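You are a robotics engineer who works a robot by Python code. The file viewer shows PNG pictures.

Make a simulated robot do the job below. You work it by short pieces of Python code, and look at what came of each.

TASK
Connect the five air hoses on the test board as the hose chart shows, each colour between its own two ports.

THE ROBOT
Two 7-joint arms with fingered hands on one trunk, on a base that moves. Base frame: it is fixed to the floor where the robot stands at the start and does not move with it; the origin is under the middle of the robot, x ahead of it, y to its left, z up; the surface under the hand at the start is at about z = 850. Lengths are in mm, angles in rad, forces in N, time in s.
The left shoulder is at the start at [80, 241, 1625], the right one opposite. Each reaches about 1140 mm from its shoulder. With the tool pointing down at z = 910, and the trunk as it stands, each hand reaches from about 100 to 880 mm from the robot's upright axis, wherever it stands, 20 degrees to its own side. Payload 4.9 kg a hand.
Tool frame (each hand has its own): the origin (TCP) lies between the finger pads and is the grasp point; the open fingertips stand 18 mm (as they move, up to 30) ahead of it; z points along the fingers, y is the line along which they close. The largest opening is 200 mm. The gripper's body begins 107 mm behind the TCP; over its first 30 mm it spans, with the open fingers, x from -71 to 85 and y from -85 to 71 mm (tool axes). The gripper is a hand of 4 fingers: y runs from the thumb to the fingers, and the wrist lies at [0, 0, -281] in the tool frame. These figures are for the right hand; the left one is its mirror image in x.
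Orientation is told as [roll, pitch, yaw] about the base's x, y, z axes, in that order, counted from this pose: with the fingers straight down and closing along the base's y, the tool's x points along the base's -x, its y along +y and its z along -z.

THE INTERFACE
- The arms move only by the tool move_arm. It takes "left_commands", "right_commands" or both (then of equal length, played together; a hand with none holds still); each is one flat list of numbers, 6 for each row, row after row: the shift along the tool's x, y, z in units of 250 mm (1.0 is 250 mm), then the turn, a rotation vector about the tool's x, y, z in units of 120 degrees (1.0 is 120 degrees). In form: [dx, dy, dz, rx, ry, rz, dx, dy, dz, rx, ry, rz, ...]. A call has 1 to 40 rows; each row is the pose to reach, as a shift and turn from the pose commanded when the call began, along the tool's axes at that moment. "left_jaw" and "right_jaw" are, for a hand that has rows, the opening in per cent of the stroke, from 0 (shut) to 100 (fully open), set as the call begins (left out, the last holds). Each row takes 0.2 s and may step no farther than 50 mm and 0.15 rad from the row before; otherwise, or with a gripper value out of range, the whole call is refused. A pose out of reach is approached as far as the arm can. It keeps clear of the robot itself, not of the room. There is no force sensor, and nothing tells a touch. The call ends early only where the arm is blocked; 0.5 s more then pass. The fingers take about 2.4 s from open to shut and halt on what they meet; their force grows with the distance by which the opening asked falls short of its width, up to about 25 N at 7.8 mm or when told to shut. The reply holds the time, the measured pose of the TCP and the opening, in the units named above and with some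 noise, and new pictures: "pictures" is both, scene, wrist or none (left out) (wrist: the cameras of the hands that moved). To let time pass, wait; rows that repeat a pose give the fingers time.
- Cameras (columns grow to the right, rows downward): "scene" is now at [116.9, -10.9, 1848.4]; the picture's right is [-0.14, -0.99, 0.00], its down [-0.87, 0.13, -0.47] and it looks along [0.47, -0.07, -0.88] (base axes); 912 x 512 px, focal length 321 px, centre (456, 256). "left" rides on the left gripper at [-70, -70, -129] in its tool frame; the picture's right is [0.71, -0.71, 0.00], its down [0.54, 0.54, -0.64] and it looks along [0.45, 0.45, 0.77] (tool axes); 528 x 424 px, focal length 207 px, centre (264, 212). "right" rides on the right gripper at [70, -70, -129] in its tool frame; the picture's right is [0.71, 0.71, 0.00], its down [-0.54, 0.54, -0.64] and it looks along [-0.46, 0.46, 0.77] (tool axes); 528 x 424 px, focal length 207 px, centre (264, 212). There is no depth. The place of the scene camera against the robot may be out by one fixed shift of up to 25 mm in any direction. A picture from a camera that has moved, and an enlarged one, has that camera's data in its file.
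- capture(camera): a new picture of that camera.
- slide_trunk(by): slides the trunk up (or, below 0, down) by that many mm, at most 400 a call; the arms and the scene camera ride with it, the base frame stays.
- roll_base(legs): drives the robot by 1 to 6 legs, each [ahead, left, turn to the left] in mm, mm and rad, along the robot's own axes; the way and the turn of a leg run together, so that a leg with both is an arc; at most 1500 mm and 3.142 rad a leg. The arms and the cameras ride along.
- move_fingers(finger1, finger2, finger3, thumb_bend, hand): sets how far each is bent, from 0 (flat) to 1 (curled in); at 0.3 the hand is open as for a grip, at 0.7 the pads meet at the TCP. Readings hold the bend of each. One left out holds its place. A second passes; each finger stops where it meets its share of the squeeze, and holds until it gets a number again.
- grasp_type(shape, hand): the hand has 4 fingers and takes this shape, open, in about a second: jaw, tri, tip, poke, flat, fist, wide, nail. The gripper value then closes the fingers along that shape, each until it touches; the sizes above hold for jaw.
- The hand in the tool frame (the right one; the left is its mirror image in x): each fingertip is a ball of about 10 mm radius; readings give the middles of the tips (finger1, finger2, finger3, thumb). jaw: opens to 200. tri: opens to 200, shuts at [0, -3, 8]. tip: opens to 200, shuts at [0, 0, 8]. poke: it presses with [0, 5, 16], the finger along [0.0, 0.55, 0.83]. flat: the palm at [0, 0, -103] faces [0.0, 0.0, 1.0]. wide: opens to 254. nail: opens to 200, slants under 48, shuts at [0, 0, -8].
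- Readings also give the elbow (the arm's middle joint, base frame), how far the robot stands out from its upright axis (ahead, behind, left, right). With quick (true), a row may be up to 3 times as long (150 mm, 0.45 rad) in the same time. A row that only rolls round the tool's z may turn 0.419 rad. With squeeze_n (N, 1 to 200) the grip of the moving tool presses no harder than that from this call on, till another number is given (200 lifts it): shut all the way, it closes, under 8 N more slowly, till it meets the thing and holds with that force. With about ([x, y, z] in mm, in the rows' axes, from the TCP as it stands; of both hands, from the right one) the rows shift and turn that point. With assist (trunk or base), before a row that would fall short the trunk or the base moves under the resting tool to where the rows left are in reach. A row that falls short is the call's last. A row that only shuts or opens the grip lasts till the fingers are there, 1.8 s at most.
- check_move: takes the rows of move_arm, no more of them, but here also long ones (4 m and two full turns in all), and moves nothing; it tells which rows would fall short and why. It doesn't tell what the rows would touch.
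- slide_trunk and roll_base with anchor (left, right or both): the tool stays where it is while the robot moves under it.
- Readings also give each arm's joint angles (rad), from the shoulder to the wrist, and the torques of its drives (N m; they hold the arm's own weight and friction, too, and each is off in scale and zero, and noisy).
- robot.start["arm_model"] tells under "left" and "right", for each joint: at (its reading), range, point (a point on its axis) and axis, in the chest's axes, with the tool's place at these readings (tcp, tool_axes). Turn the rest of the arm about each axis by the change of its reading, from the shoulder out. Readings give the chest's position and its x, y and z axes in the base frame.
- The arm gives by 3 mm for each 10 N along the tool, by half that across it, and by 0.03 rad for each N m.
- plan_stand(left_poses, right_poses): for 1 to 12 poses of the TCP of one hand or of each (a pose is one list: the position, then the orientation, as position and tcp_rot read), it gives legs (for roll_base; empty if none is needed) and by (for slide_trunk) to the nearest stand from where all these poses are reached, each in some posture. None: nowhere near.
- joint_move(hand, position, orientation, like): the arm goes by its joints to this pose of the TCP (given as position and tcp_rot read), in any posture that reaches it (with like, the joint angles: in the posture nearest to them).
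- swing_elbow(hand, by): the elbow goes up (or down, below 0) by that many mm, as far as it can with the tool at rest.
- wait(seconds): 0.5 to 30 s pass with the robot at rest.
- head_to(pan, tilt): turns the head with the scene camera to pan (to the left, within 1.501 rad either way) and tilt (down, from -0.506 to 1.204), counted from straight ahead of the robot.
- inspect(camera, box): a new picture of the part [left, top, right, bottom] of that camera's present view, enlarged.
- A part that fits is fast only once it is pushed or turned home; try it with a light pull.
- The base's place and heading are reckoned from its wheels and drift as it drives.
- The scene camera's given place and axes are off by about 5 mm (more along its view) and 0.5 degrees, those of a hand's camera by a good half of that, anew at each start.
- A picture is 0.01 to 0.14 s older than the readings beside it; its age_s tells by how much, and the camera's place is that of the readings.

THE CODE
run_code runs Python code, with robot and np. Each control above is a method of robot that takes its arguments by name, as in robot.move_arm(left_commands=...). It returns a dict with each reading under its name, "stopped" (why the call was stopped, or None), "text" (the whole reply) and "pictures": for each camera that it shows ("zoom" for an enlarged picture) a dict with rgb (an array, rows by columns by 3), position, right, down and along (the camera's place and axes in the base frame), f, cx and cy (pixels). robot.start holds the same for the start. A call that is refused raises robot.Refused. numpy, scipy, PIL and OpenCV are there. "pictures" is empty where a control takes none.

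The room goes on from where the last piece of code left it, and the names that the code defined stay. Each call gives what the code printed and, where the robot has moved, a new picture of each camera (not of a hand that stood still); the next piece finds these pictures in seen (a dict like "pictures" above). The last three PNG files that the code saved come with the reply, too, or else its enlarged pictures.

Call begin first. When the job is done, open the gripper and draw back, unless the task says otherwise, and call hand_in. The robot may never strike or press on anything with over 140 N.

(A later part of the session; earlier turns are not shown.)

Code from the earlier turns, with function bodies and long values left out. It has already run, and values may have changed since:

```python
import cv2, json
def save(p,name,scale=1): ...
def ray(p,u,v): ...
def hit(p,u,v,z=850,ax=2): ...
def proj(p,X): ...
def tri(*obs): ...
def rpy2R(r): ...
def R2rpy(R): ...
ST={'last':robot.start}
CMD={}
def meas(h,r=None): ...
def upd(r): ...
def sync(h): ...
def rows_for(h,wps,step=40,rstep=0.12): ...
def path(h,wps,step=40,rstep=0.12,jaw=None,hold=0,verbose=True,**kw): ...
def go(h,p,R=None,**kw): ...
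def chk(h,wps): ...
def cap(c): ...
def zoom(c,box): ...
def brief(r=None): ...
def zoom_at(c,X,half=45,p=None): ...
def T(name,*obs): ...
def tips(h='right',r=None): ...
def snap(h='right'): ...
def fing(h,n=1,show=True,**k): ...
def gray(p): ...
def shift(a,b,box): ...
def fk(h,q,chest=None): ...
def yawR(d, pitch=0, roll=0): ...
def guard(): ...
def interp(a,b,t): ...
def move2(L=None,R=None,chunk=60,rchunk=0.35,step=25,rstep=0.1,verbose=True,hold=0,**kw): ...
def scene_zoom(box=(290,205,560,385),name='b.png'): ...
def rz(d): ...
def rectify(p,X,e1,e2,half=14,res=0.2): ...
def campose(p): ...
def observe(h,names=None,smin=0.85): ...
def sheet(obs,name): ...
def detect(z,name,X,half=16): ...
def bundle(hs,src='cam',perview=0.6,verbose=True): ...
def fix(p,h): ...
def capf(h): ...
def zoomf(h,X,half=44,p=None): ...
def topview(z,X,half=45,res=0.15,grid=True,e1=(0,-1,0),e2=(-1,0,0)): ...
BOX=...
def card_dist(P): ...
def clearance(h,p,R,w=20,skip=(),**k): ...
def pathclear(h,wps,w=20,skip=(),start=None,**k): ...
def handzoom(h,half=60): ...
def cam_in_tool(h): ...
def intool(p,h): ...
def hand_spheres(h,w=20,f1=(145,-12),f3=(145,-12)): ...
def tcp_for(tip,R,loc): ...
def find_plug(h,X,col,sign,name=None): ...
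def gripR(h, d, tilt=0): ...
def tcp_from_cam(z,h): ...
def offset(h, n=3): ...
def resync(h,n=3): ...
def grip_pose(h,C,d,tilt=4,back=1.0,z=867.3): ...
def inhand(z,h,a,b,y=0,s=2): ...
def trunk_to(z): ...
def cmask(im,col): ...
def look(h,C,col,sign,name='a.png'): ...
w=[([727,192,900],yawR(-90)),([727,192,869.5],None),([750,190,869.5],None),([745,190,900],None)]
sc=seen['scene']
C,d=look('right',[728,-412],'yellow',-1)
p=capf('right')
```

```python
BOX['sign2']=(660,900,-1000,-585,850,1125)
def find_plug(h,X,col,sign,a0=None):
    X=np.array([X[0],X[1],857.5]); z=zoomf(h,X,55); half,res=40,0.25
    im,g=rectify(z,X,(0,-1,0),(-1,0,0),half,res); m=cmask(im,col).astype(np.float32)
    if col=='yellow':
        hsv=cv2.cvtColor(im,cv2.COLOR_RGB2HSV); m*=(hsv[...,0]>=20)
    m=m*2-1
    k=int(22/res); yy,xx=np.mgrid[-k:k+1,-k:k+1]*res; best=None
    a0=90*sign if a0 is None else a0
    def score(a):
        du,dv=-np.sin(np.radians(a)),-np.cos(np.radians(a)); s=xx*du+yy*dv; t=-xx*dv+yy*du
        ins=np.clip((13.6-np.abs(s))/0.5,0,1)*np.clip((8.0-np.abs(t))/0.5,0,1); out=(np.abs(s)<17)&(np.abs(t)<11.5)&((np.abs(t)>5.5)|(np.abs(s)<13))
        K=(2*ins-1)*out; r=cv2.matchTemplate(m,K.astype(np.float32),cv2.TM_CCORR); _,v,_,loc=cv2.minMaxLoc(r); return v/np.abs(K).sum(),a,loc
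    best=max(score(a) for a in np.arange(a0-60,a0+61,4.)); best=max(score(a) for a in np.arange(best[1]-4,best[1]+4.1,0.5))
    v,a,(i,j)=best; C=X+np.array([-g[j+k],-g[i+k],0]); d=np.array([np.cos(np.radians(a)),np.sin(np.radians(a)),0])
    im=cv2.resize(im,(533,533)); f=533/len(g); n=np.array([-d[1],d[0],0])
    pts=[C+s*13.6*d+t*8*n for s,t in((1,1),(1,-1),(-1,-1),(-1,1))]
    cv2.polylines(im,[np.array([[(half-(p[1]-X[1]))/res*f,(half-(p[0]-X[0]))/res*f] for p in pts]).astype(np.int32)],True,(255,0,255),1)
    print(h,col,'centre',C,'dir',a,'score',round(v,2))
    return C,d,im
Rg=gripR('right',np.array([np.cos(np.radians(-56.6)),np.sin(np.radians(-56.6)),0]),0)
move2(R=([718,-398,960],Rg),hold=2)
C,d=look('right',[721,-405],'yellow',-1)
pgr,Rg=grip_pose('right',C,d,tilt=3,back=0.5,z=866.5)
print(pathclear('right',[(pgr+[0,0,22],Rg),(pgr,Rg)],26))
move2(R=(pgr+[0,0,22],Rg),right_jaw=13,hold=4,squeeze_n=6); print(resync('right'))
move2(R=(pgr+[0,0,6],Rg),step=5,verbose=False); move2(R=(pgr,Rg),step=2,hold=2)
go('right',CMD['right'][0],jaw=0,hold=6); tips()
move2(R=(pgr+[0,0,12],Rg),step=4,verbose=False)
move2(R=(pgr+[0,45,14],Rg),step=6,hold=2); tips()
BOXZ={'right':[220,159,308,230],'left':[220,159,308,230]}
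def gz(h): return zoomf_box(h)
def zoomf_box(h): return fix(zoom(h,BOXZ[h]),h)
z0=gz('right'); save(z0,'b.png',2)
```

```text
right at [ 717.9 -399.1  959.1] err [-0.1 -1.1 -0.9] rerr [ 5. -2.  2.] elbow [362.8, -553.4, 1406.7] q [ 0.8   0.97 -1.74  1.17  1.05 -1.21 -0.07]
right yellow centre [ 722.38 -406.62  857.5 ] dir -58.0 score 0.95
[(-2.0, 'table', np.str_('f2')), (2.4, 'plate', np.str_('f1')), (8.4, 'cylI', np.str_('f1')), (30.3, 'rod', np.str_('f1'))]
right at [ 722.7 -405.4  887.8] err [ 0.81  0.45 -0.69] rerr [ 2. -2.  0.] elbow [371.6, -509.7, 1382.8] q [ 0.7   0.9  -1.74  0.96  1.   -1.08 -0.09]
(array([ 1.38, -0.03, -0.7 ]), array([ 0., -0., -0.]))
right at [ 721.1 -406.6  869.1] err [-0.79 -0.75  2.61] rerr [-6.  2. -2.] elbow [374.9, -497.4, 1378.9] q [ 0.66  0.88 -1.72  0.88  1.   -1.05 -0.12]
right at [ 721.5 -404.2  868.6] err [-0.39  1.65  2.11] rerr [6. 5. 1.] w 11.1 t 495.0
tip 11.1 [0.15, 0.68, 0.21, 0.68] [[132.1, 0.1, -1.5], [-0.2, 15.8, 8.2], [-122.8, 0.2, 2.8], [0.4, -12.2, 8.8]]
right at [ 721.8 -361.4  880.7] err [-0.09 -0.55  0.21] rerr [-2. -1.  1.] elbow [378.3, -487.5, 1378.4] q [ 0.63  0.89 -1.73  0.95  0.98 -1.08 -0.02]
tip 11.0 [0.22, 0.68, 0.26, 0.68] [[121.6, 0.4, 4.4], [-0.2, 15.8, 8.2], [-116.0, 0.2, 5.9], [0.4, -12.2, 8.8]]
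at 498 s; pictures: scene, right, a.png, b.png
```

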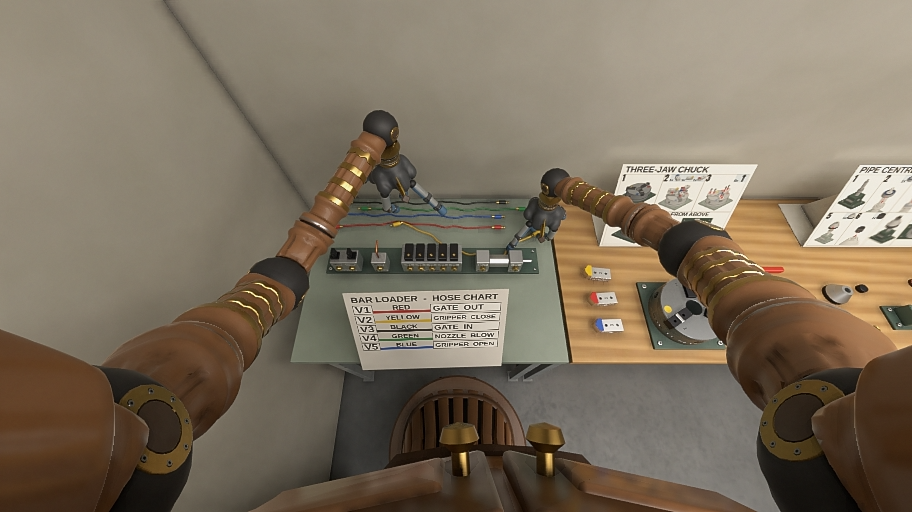

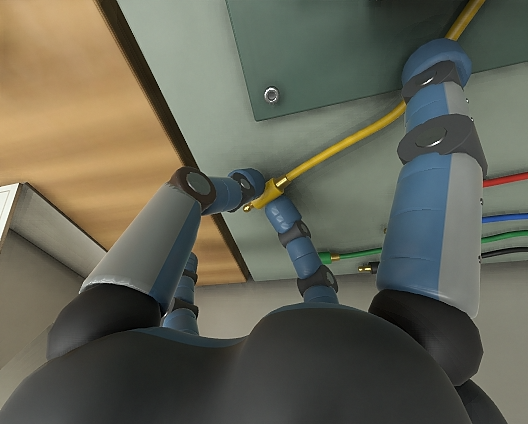

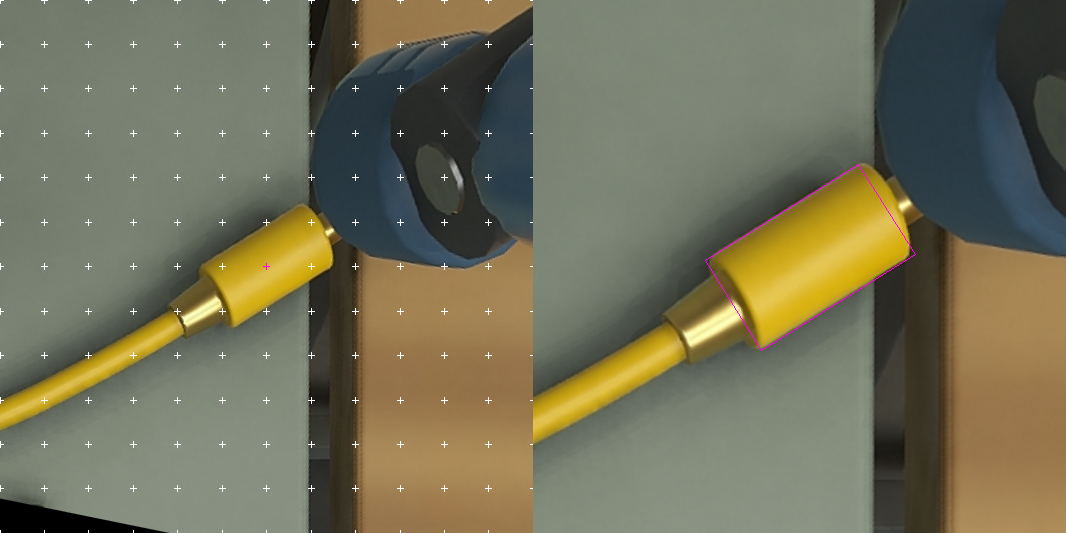

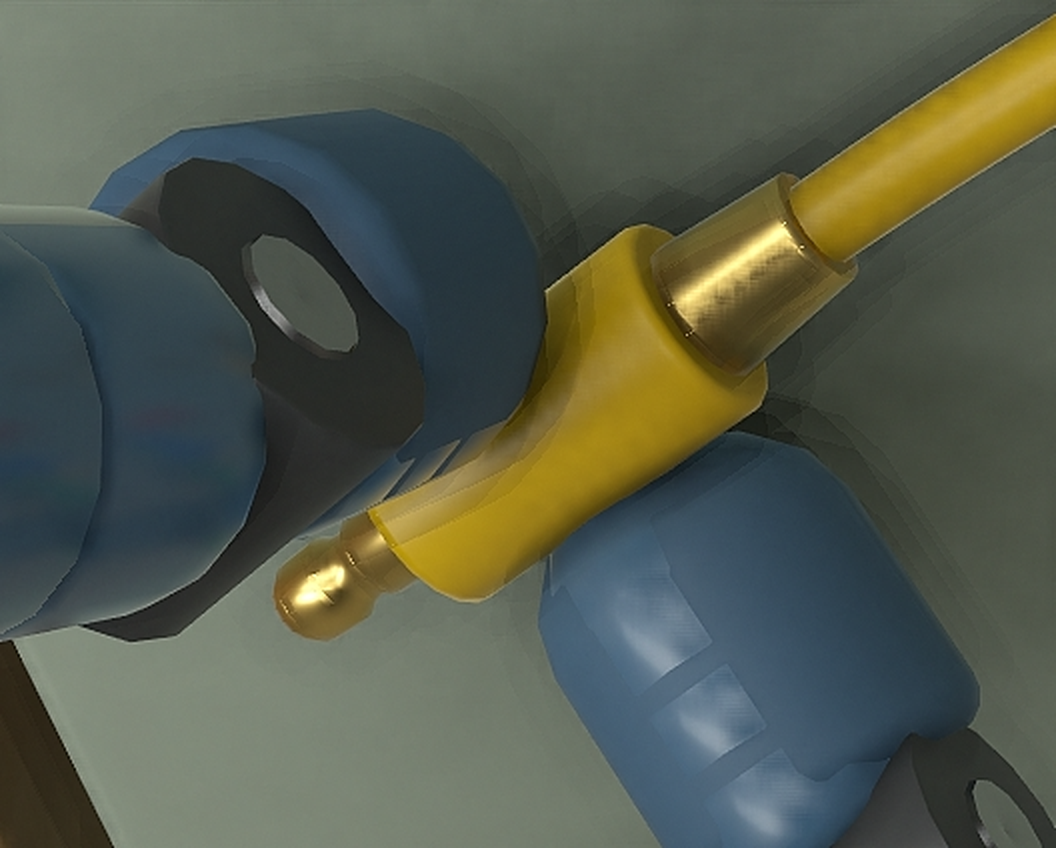

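```python
def track(za,zb,pts,r=22):
    a,b=gray(za),gray(zb); out=[]
    for (u,v) in pts:
        t=a[v-r:v+r,u-r:u+r]; y0,x0=max(v-r-30,0),max(u-r-30,0); s=b[y0:v+r+30,x0:u+r+30]
        m=cv2.matchTemplate(s,t,cv2.TM_CCOEFF_NORMED); _,sc,_,(i,j)=cv2.minMaxLoc(m)
        def sub(l,c,r_): return 0.5*(l-r_)/(l-2*c+r_+1e-9)
        di=sub(m[j,i-1],m[j,i],m[j,i+1]) if 0<i<m.shape[1]-1 else 0; dj=sub(m[j-1,i],m[j,i],m[j+1,i]) if 0<j<m.shape[0]-1 else 0
        out.append((x0+i+di+r-u,y0+j+dj+r-v))
    return np.array(out)
move2(R=(pgr+[0,50,26],Rg),step=6,hold=2)
z0=gz('right'); TP=[(385,125),(165,295),(150,148),(335,350)]
for i in range(6):
    upd(robot.wait(seconds=15)); z=gz('right'); print(ST['last']['clock'],track(z0,z,TP).round(1).tolist(),ST['last']['right_gripper_width'],ST['last']['right_fingertips'][1::2])
save(z,'a.png',2)
```

```text
right at [ 721.5 -355.5  893.3] err [-0.39  0.35  0.81] rerr [-4. -0.  0.] elbow [377.8, -493.1, 1381.4] q [ 0.65  0.9  -1.73  1.    0.97 -1.11  0.01]
514.2 [[-0.0, -0.0], [0.0, -0.0], [0.0, 0.0], [0.0, -0.0]] 11.0 [[-0.2, 15.8, 8.2], [0.4, -12.2, 8.8]]
529.2 [[-0.0, -0.0], [0.0, -0.0], [0.0, -0.0], [0.0, -0.0]] 11.0 [[-0.2, 15.8, 8.2], [0.4, -12.2, 8.8]]
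544.2 [[-0.0, -0.0], [0.0, -0.0], [0.0, -0.0], [0.0, -0.0]] 11.0 [[-0.2, 15.8, 8.2], [0.4, -12.2, 8.8]]
559.2 [[-0.0, -0.0], [0.0, -0.0], [0.0, 0.0], [0.0, -0.0]] 11.0 [[-0.2, 15.8, 8.2], [0.4, -12.2, 8.8]]
574.2 [[-0.10000000149011612, -0.0], [-0.0, -0.0], [0.0, -0.0], [-0.0, -0.0]] 11.0 [[-0.2, 15.8, 8.2], [0.4, -12.2, 8.8]]
589.2 [[-0.0, -0.0], [-0.0, -0.0], [0.0, -0.0], [0.0, -0.0]] 11.0 [[-0.2, 15.8, 8.2], [0.4, -12.2, 8.8]]
at 589 s; pictures: scene, right, a.png
```

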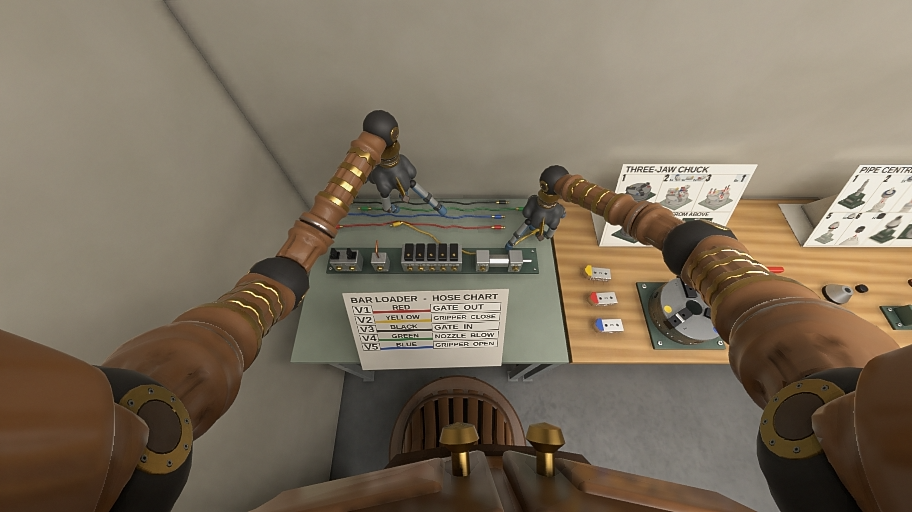

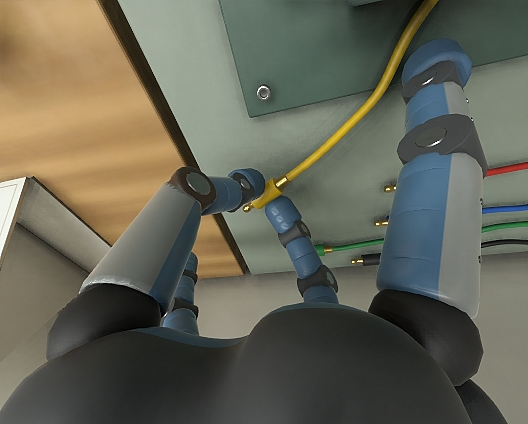

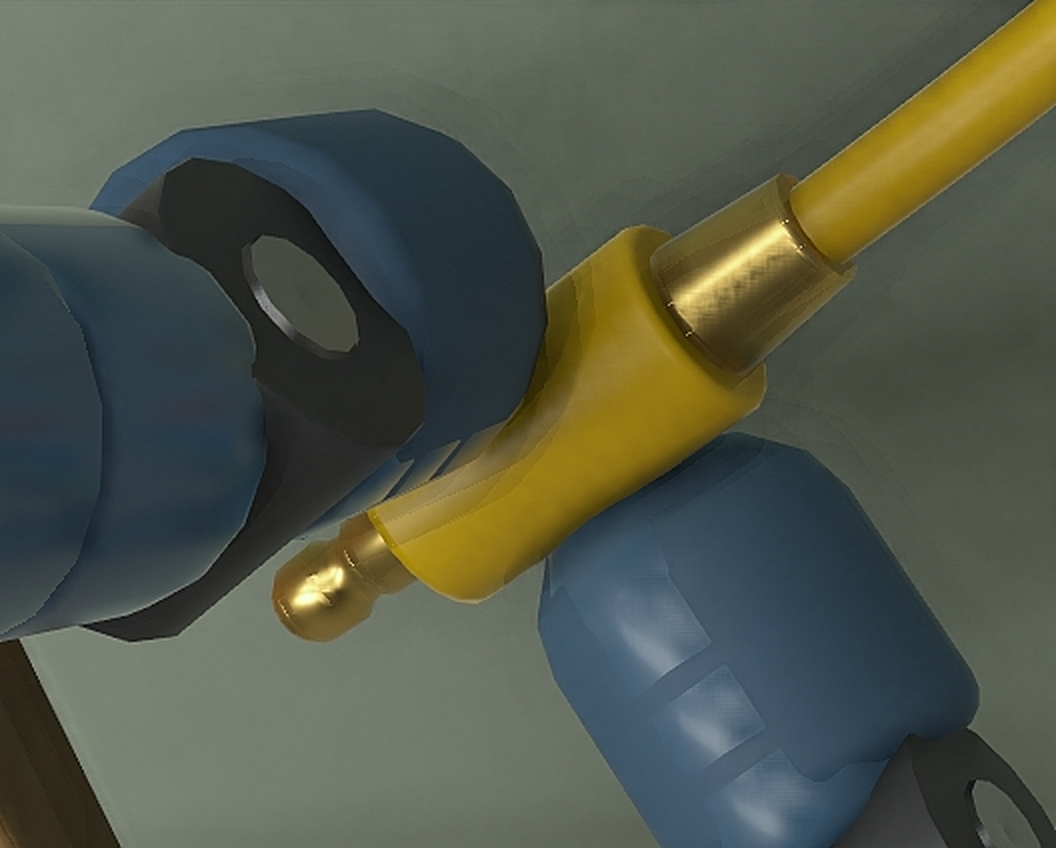

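```python
pb=pgr+[0,50,26]
def wiggle(h,pb,Rb,n=3):
    w=[]
    for i in range(n): w+=[(pb+[15,10,45],Rb),(pb+[20,-5,10],Rb),(pb,Rb)]
    path(h,w,step=15,hold=2,verbose=False)
def rep(): 
    z=gz('right'); print(ST['last']['clock'],np.round(track(z0,z,TP).astype(float),1).tolist(),ST['last']['right_gripper_width'],ST['last']['right_fingertips'][1::2]); return z
for i in range(5): wiggle('right',pb,Rg); rep()
fing('right',3,finger3=0.0); rep()
for i in range(6): wiggle('right',pb,Rg); z=rep()
save(z,'a.png',2)
```

```text
595.2 [[0.1, 0.0], [-0.7, -0.0], [0.0, -0.0], [-0.4, -0.1]] 11.0 [[-0.2, 15.1, 8.3], [0.4, -12.2, 8.8]]
601.2 [[1.1, 0.0], [-4.3, -2.3], [0.1, -0.1], [-4.3, -1.9]] 10.3 [[-1.0, 15.2, 7.8], [0.4, -12.2, 8.8]]
607.2 [[-3.0, -6.8], [2.1, 1.7], [0.1, -0.1], [-0.0, -1.2]] 11.2 [[0.1, 15.1, 6.9], [0.4, -12.2, 8.8]]
613.1 [[-0.8, -5.4], [4.9, 4.6], [4.3, 3.7], [2.6, 0.7]] 11.3 [[-0.9, 16.3, 7.4], [0.4, -12.2, 8.8]]
619.0 [[-1.7, -7.7], [3.1, 2.9], [2.0, 2.0], [0.5, -1.7]] 10.8 [[0.8, 15.1, 7.5], [0.0, -12.9, 6.8]]
fingers 106.5 [0.22, 0.68, 0.21, 0.68] [[121.6, 0.4, 4.4], [0.8, 15.1, 7.5], [-123.9, 0.2, 2.5], [0.0, -12.9, 6.8]]
622.0 [[-1.9, -7.7], [3.1, 3.0], [2.0, 2.0], [0.5, -1.7]] 106.5 [[0.8, 15.1, 7.5], [0.0, -12.9, 6.8]]
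628.0 [[-1.8, -8.0], [3.4, 3.3], [2.9, 3.2], [0.4, -1.8]] 106.5 [[0.8, 15.1, 7.5], [0.0, -12.9, 6.8]]
633.8 [[-2.2, -8.7], [3.8, 3.4], [2.9, 3.2], [0.1, -2.0]] 106.5 [[0.8, 15.1, 7.5], [0.0, -12.9, 6.8]]
639.8 [[-2.7, -9.7], [3.9, 3.9], [2.9, 3.2], [-0.2, -2.2]] 106.5 [[0.8, 15.1, 7.5], [0.0, -12.9, 6.8]]
645.6 [[-2.6, -10.2], [4.0, 4.0], [2.9, 3.2], [-0.6, -2.0]] 106.5 [[0.8, 15.1, 7.5], [0.0, -12.9, 6.8]]
651.6 [[-3.0, -10.9], [4.0, 4.1], [2.9, 3.2], [0.1, -2.9]] 106.5 [[0.8, 15.1, 7.5], [0.0, -12.9, 6.8]]
657.5 [[-3.5, -11.6], [4.1, 4.2], [2.8, 3.3], [-0.2, -3.1]] 106.5 [[0.8, 15.1, 7.5], [0.0, -12.9, 6.8]]
at 658 s; pictures: scene, right, a.png
```

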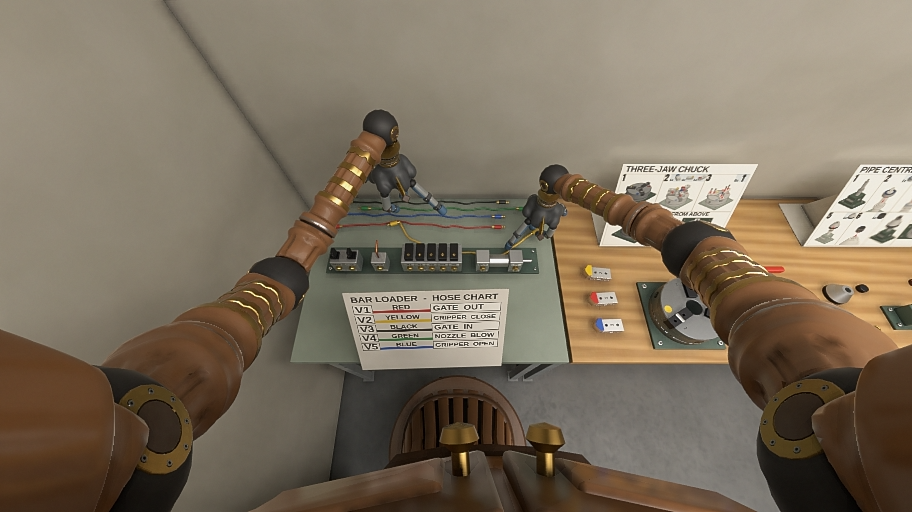

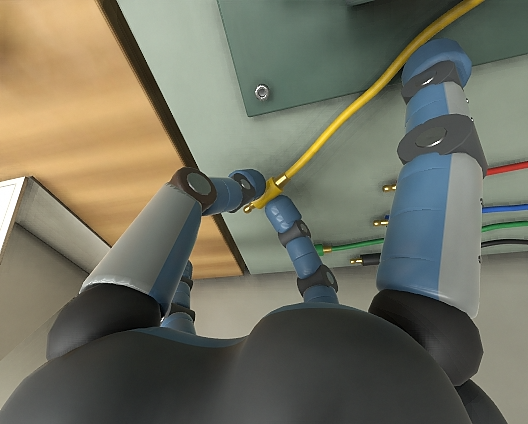

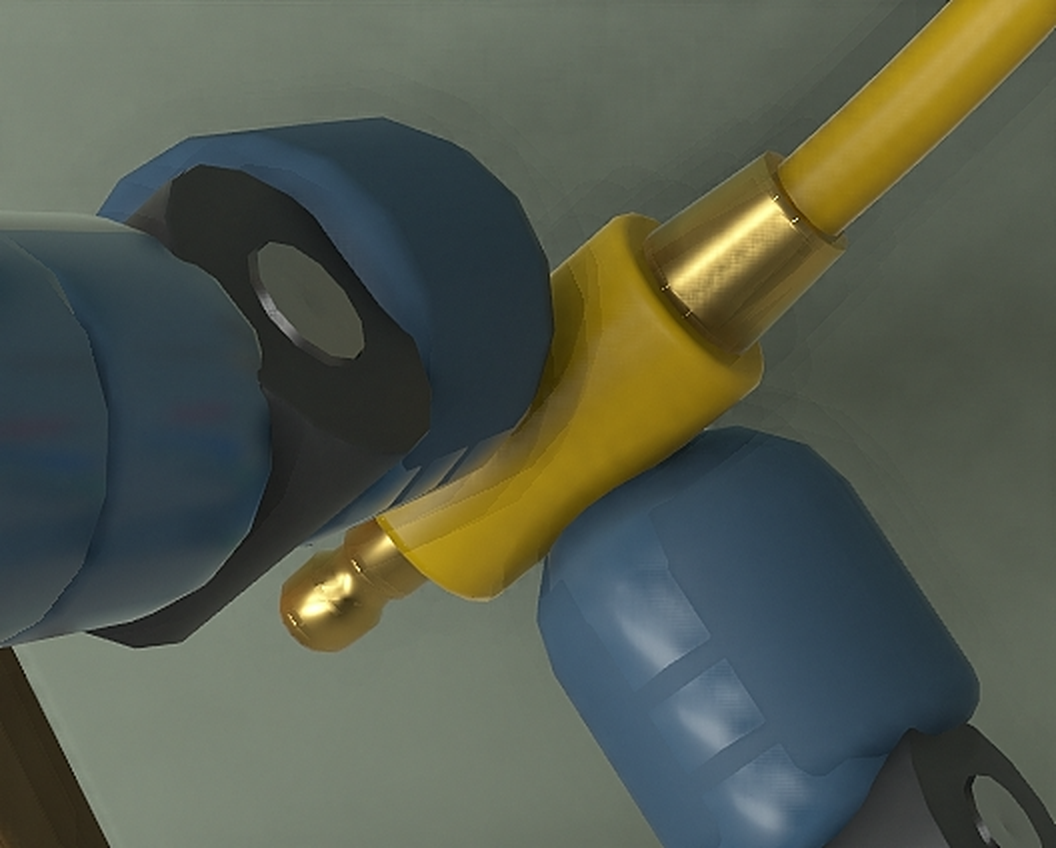

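```python
inhand(z0,'right',(325,590),(822,217),y=0); inhand(z0,'right',(325,590),(822,217),y=1)
for i in range(3): fing('right',2,finger3=0.0)
go('right',CMD['right'][0],hold=1,squeeze_n=10,verbose=False)
for i in range(2): fing('right',2,finger3=0.0)
z=rep()
Rg2=yawR(-85)
move2(R=([720,-335,895],Rg2),step=8,rstep=0.05); move2(R=([720,-335,869.5],Rg2),step=4,hold=1)
upd(robot.move_fingers(finger2=0.64,thumb_bend=0.62,finger1=0.0,hand='right')); tips()
move2(R=([720,-335,950],Rg2),step=8,verbose=False)
go('right',CMD['right'][0],hold=1,squeeze_n=200,verbose=False)
upd(robot.grasp_type(shape='tip',hand='right'))
move2(L=([745,150,980],yawR(-90)),R=([718,-330,985],Rg2),hold=10,right_jaw=14); tips()
C,d=look('left',[760,160],'yellow',1)
```

```text
right A [-21.23   0.    10.71] B [26.32  0.    7.26] len 47.7 nipple-up deg -4.1
right A [-22.53   1.    12.72] B [25.69  1.    9.22] len 48.4 nipple-up deg -4.1
fingers 106.5 [0.22, 0.68, 0.15, 0.68] [[121.6, 0.4, 4.4], [0.8, 15.1, 7.5], [-131.5, 0.2, -3.0], [0.0, -12.9, 6.8]]
fingers 106.5 [0.22, 0.68, 0.13, 0.68] [[121.6, 0.4, 4.4], [0.8, 15.1, 7.5], [-135.0, -0.4, -5.8], [0.0, -12.9, 6.8]]
fingers 106.5 [0.22, 0.68, 0.0, 0.68] [[121.6, 0.4, 4.4], [0.8, 15.1, 7.5], [-140.6, -0.5, -9.9], [0.0, -12.9, 6.8]]
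fingers 106.5 [0.22, 0.68, 0.0, 0.68] [[121.6, 0.4, 4.4], [0.8, 15.1, 7.5], [-140.6, -0.5, -9.9], [0.0, -12.9, 6.8]]
fingers 106.5 [0.22, 0.68, 0.0, 0.68] [[121.6, 0.4, 4.4], [0.8, 15.1, 7.5], [-140.6, -0.5, -9.9], [0.0, -12.9, 6.8]]
667.5 [[-3.5, -11.7], [4.2, 4.3], [2.8, 3.3], [-0.1, -3.1]] 106.5 [[0.8, 15.1, 7.5], [0.0, -12.9, 6.8]]
right at [ 719.4 -336.   894.5] err [-0.6 -1.  -0.5] rerr [-3.  1.  3.] elbow [373.4, -484.7, 1365.5] q [ 0.63  0.85 -1.62  0.98  0.95 -1.16  0.42]
right at [ 719.2 -333.8  871.2] err [-0.8  1.2  1.7] rerr [-3.  1.  3.] elbow [380.1, -465.2, 1363.7] q [ 0.57  0.83 -1.61  0.88  0.97 -1.1   0.38]
fingers 118.7 [0.16, 0.64, 0.0, 0.63] [[130.6, -0.3, -3.0], [0.4, 24.7, 8.9], [-140.6, -0.5, -9.9], [-0.1, -28.0, 8.6]]
left at [744.5 149.3 979.1] err [-0.5 -0.7 -0.9] rerr [2. 3. 1.] elbow [341.8, 260.7, 1311.5] q [ 0.48  0.61 -0.91  1.13  0.47 -1.54  0.32]
right at [ 718.1 -329.7  986.2] err [0.1 0.3 1.2] rerr [-3. -1.  5.] elbow [367.6, -531.5, 1393.6] q [ 0.74  0.93 -1.65  1.26  0.96 -1.32  0.53]
tip 27.5 [0.0, 0.65, 0.0, 0.65] [[146.3, -0.5, -13.0], [0.2, 23.6, 7.9], [-145.8, -0.5, -12.9], [0.1, -23.4, 8.0]]
left yellow centre [768.62 166.12 857.5 ] dir 105.0 score 0.92
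at 682 s; pictures: scene, right, left, a.png
```

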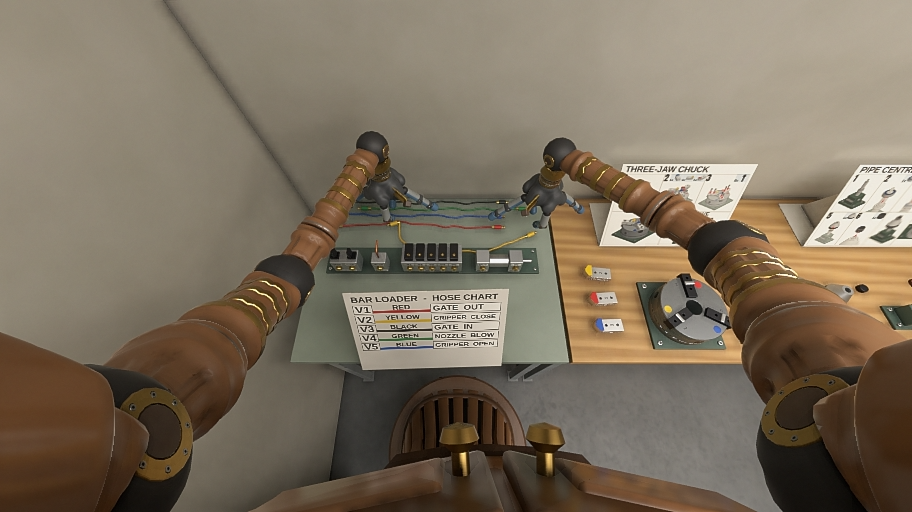

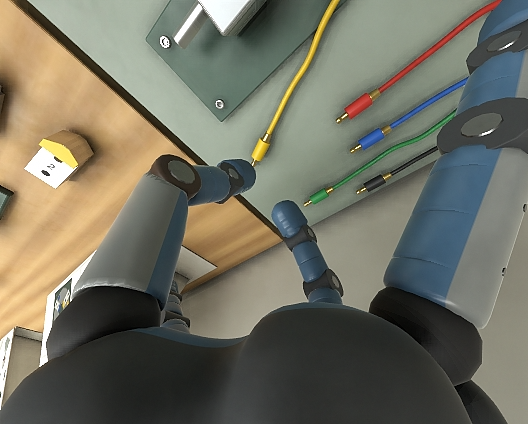

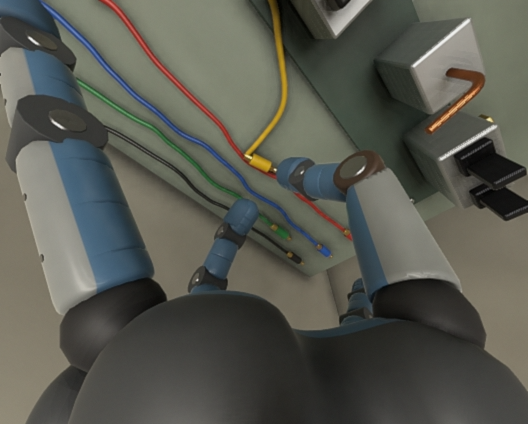

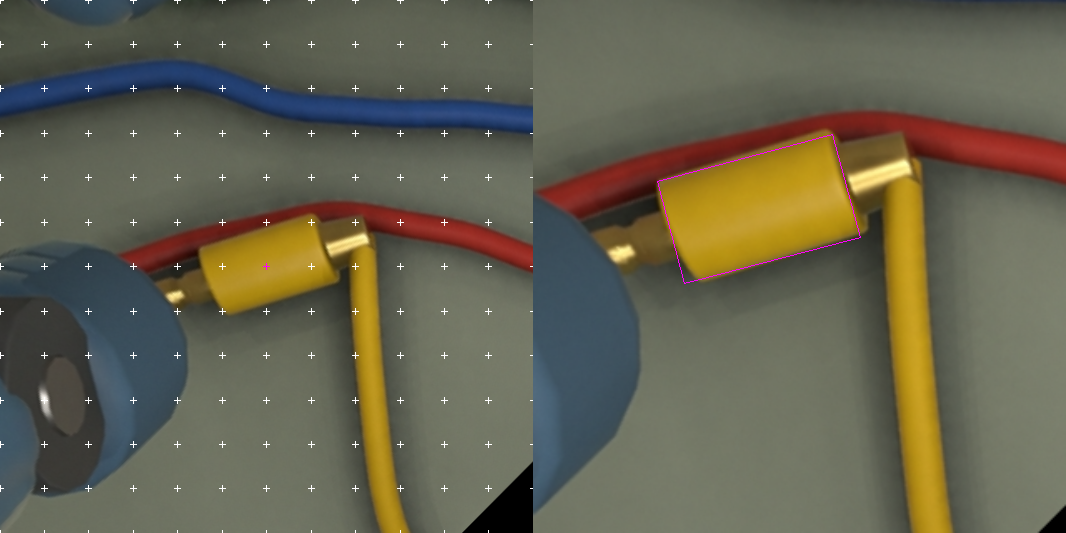

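```python
def pick(h,C,d,tilt=3,back=0.5,z=865.5,w=13,sq=6,lift=14,check=True):
    p,R=grip_pose(h,C,d,tilt,back,z); key='L' if h=='left' else 'R'
    if check: print(pathclear(h,[(p+[0,0,22],R),(p+[0,0,2.5],R)],2*w))
    move2(**{key:(p+[0,0,22],R)},hold=4,squeeze_n=30,verbose=False,**{h+'_jaw':w}); resync(h,3)
    move2(**{key:(p+[0,0,7],R)},step=5,verbose=False); move2(**{key:(p+[0,0,3],R)},step=2,hold=1,verbose=False)
    go(h,p+[0,0,3],R,jaw=8.5,hold=3,verbose=False)
    move2(**{key:(p,R)},step=1.5,hold=1)
    go(h,p,R,jaw=0,hold=4,squeeze_n=sq,verbose=False)
    move2(**{key:(p+[0,0,lift],R)},step=3,hold=1,verbose=False); tips(h)
    return p,R
C,d=look('right',[720,-335],'yellow',-1)
pr_,Rr_=pick('right',C,d)
z0=gz('right'); save(z0,'b.png',2)
```

```text
right yellow centre [ 724.62 -342.62  857.5 ] dir -66.0 score 0.97
[(-0.5, 'table', np.str_('f2')), (3.9, 'plate', np.str_('f1')), (34.6, 'barrel', np.str_('f1')), (40.6, 'cylO', np.str_('f1'))]
right at [ 723.9 -340.   871.9] err [-0.35  1.79  6.41] rerr [19.  7. -2.] elbow [384.6, -464.0, 1369.7] q [ 0.57  0.85 -1.66  0.88  0.98 -1.08  0.09]
tip 0.0 [0.0, 0.7, 0.0, 0.7] [[145.1, 0.1, -13.5], [-0.6, 8.8, 9.9], [-145.8, -0.1, -12.9], [0.2, -7.6, 9.6]]
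at 693 s; pictures: scene, right, a.png, b.png
```

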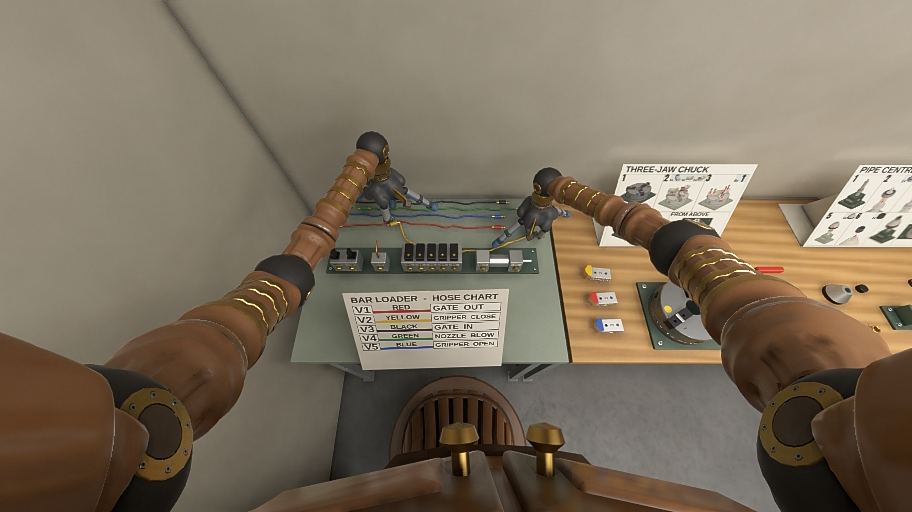

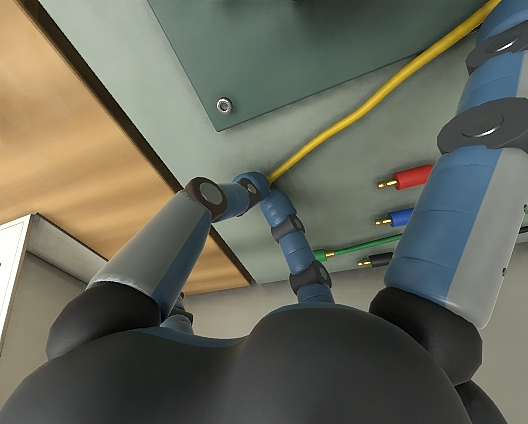

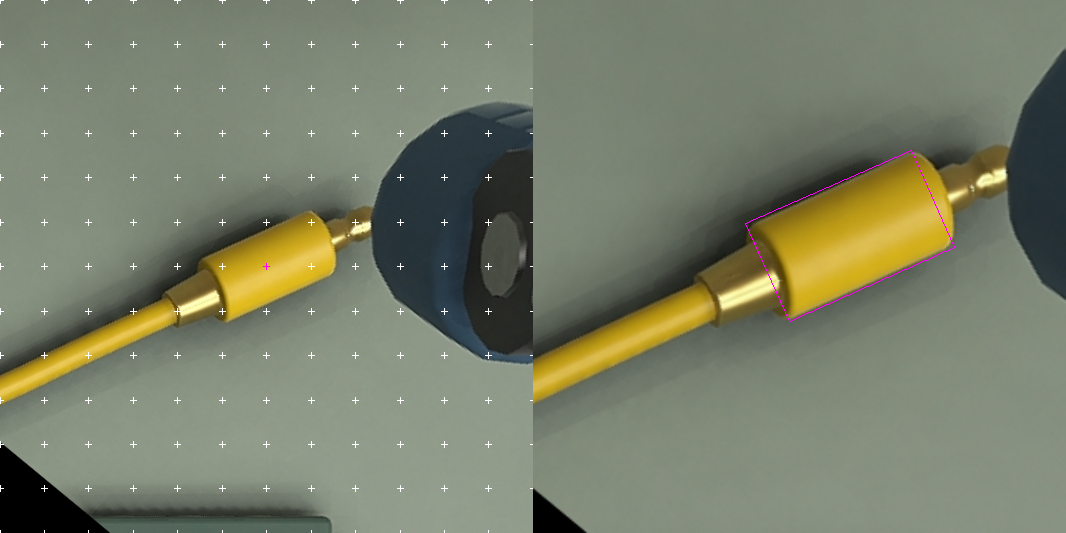

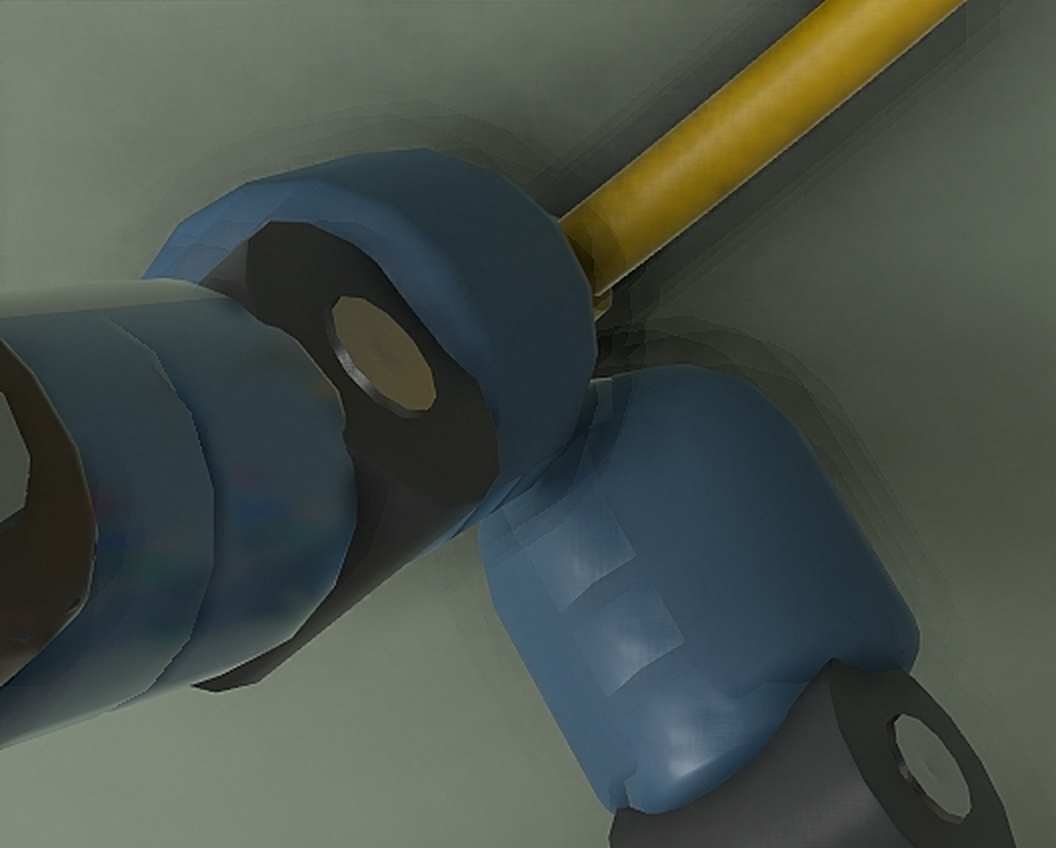

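```python
def pick(h,C,d,tilt=2,back=0.5,z=866.5,w=14,sq=6,lift=14,check=True):
    p,R=grip_pose(h,C,d,tilt,back,z); key='L' if h=='left' else 'R'
    if check: print(pathclear(h,[(p+[0,0,22],R),(p+[0,0,1.5],R)],2*w))
    move2(**{key:(p+[0,0,22],R)},hold=5,squeeze_n=30,verbose=False,**{h+'_jaw':w}); e=resync(h,3)
    move2(**{key:(p+[0,0,6],R)},step=5,verbose=False); move2(**{key:(p,R)},step=2,hold=2)
    za=gz(h)
    go(h,p,R,jaw=0,hold=7,squeeze_n=sq,verbose=False); tips(h)
    wd=ST['last'][h+'_gripper_width']
    if not 9<wd<15.5: save(za,'c.png'); raise RuntimeError('width %s'%wd)
    move2(**{key:(p+[0,0,lift],R)},step=3,hold=1,verbose=False); tips(h)
    return p,R
move2(R=([720,-335,955],Rr_),right_jaw=14,squeeze_n=30,hold=3)
C,d=look('right',[724,-342],'yellow',-1)
pr_,Rr_=pick('right',C,d)
z0=gz('right'); save(z0,'b.png',2)
```

```text
right at [ 719.3 -333.7  956.1] err [-0.7  1.3  1.1] rerr [ 2. -3. -1.] elbow [376.3, -522.0, 1395.9] q [ 0.71  0.94 -1.72  1.2   0.94 -1.25  0.24]
right yellow centre [ 725.88 -348.12  857.5 ] dir -65.0 score 0.77
[(-0.5, 'table', np.str_('f2')), (6.4, 'plate', np.str_('f1')), (32.5, 'barrel', np.str_('f1')), (37.8, 'cylI', np.str_('f1'))]
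right at [ 725.5 -347.6  869.4] err [-0.05 -0.18  2.9 ] rerr [-3.  1.  3.] elbow [390.9, -460.6, 1374.1] q [ 0.56  0.86 -1.67  0.85  1.   -1.06  0.05]
tip 12.8 [0.11, 0.68, 0.23, 0.67] [[137.0, 0.3, -6.1], [0.0, 14.7, 7.1], [-121.1, 0.1, 2.1], [0.8, -14.2, 6.8]]
tip 12.5 [0.16, 0.69, 0.26, 0.68] [[129.0, 0.8, 0.6], [0.5, 14.4, 7.3], [-116.3, 0.1, 6.1], [0.1, -14.8, 8.1]]
at 704 s; pictures: scene, right, a.png, b.png
```

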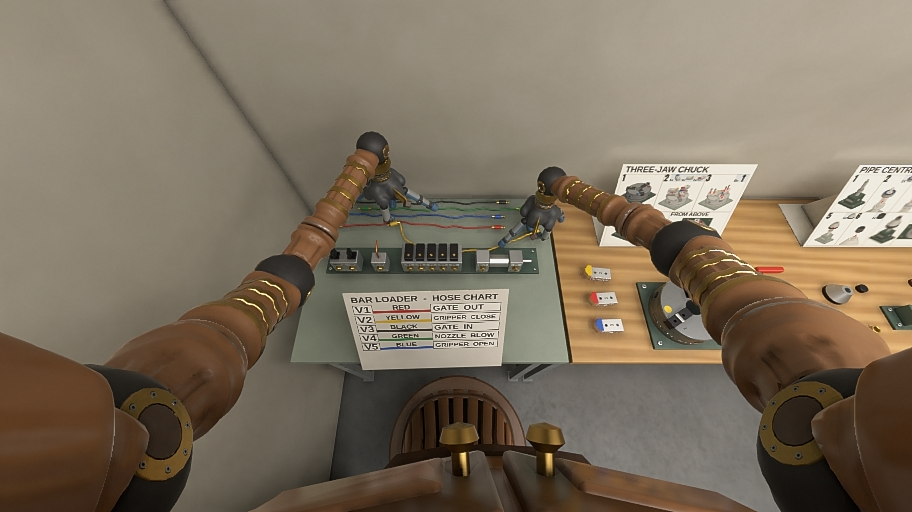

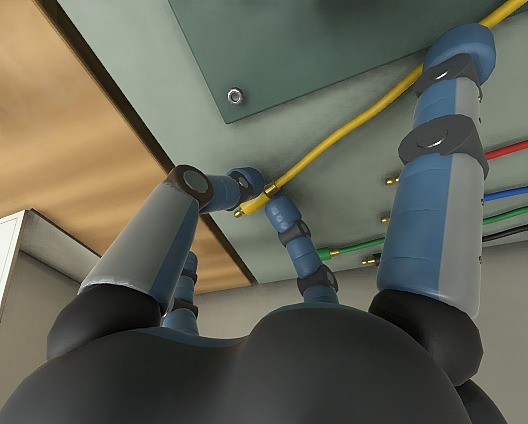

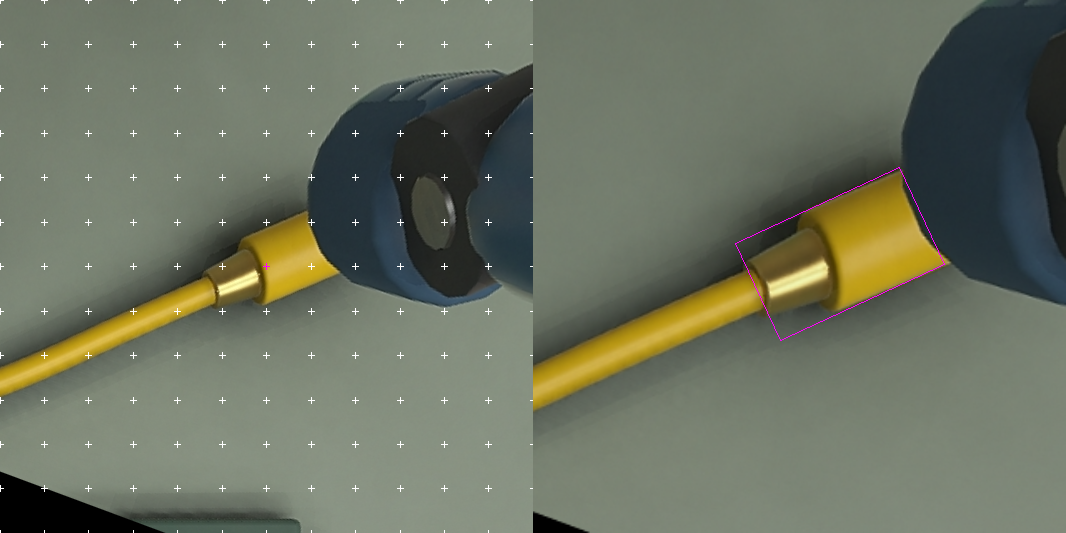

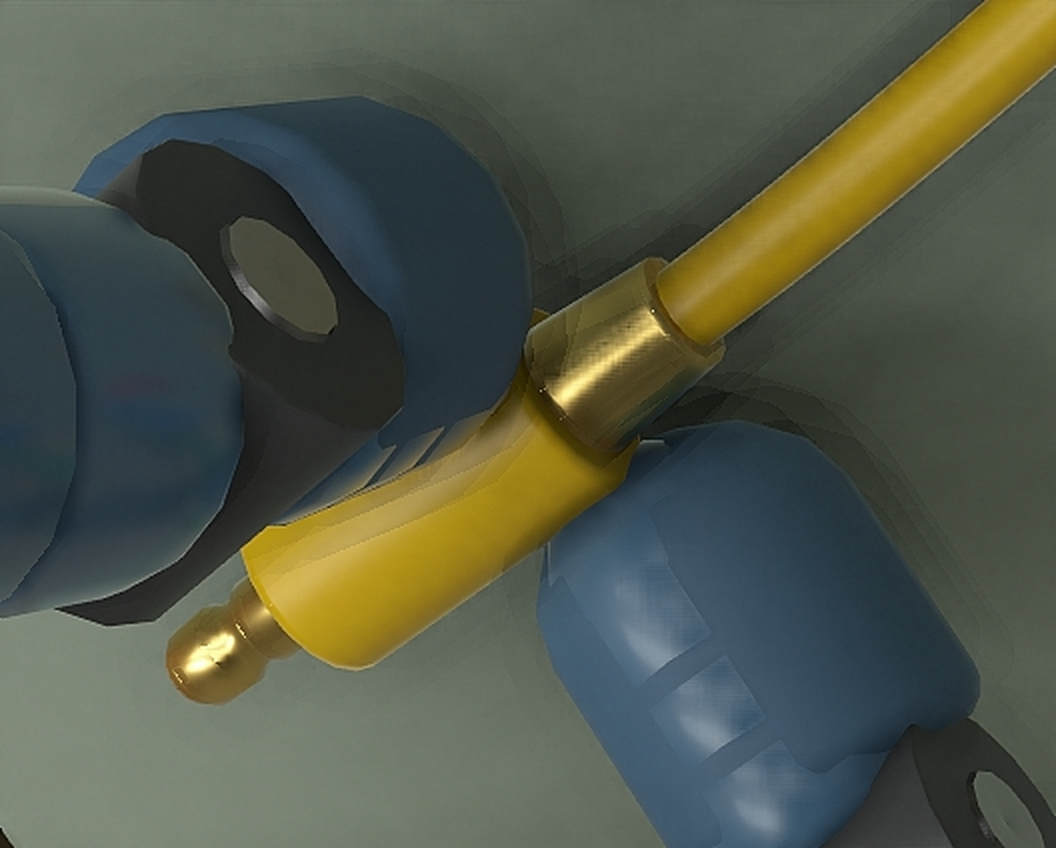

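```python
move2(R=([730,-400,890],yawR(-75)),step=8,rstep=0.05,hold=2); tips()
def wide(h,C,half=90,name='a.png'):
    upd(robot.wait(seconds=0.5)); C=np.array([C[0],C[1],857.5]); z=zoomf(h,C,110); save(dict(rgb=topview(z,C,half,0.25)),name)
wide('left',[740,140])
```

```text
right at [ 729.3 -401.7  888.3] err [-0.7 -1.7 -1.7] rerr [ 2. -3. -2.] elbow [375.0, -496.7, 1378.0] q [ 0.66  0.88 -1.64  0.88  1.04 -1.1   0.11]
tip 12.5 [0.16, 0.69, 0.26, 0.68] [[129.0, 0.8, 0.6], [0.5, 14.4, 7.3], [-116.3, 0.1, 6.1], [0.1, -14.8, 8.1]]
at 707 s; pictures: scene, right, a.png
```

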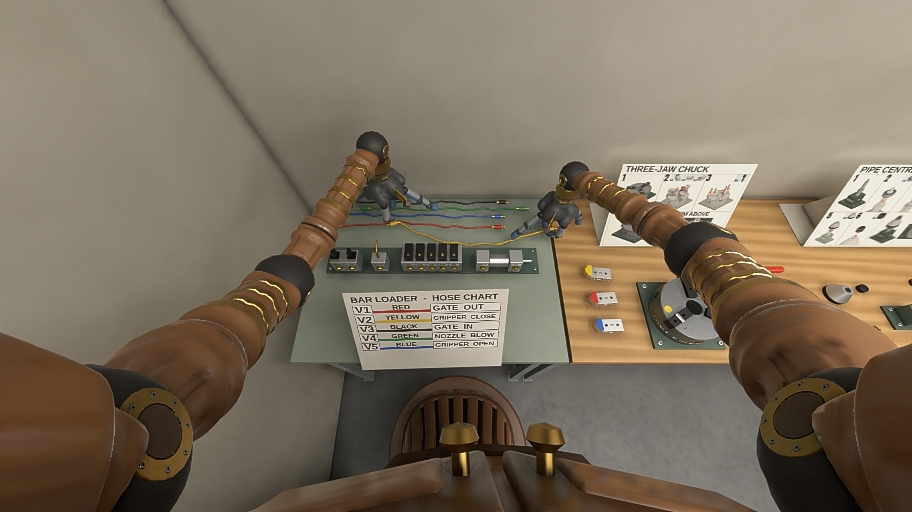

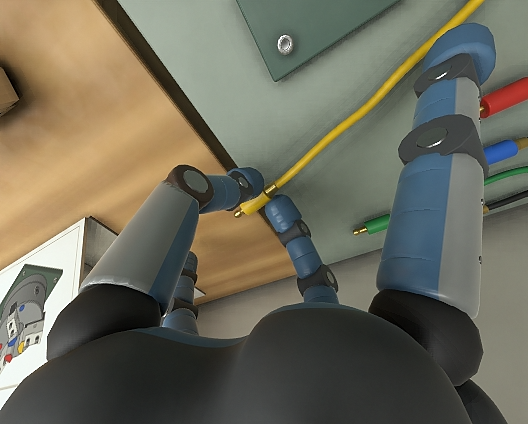

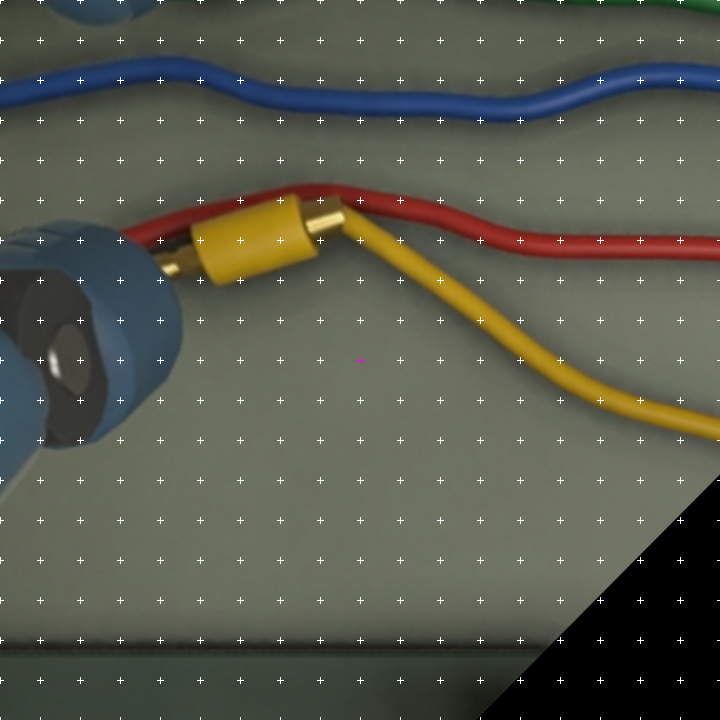

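```python
w=[([741,108,900],yawR(-90)),([741,108,869.5],None),([722,118,869.5],None),([710,140,869.5],None),([712,140,910],None)]
print(pathclear('left',w,22))
move2(L=w[0],left_jaw=11,hold=4,squeeze_n=30); print(resync('left',2))
move2(L=w[1],step=5); move2(L=w[2],step=4); move2(L=w[3],step=4,hold=1); move2(L=w[4],step=8)
move2(L=([725,140,980],yawR(-90)),left_jaw=14,hold=3)
wide('left',[740,140])
```

```text
[(1.0, 'table', np.str_('f2')), (3.0, 'man', np.str_('th')), (8.5, 'plate', np.str_('th')), (14.9, 'coil', np.str_('th'))]
left at [741.1 109.  898.7] err [ 0.1  1.  -1.3] rerr [2. 3. 1.] elbow [358.2, 220.6, 1316.9] q [ 0.32  0.62 -0.88  0.87  0.48 -1.33  0.34]
(array([-1.19,  1.62, -1.95]), array([0., 0., 0.]))
left at [743.  106.8 871.7] err [ 2.  -1.2  2.2] rerr [-2.  0. -1.] elbow [371.3, 203.9, 1323.8] q [ 0.25  0.66 -0.86  0.73  0.51 -1.23  0.32]
left at [723.9 116.1 869.7] err [ 1.9 -1.9  0.2] rerr [-4.  0. -1.] elbow [349.1, 217.2, 1306.0] q [ 0.33  0.59 -0.88  0.85  0.46 -1.28  0.32]
left at [712.3 140.3 869.7] err [2.3 0.3 0.2] rerr [-2. -2.  1.] elbow [332.1, 232.7, 1299.2] q [ 0.42  0.56 -0.92  0.92  0.45 -1.31  0.3 ]
left at [713.5 139.4 911.7] err [ 1.5 -0.6  1.7] rerr [-1. -2. -0.] elbow [318.1, 243.7, 1291.5] q [ 0.46  0.54 -0.92  1.06  0.42 -1.42  0.31]
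left at [726.2 139.1 979.9] err [ 1.2 -0.9 -0.1] rerr [-3. -1.  2.] elbow [322.5, 258.3, 1300.4] q [ 0.51  0.56 -0.92  1.21  0.44 -1.57  0.34]
at 720 s; pictures: scene, left, a.png
```

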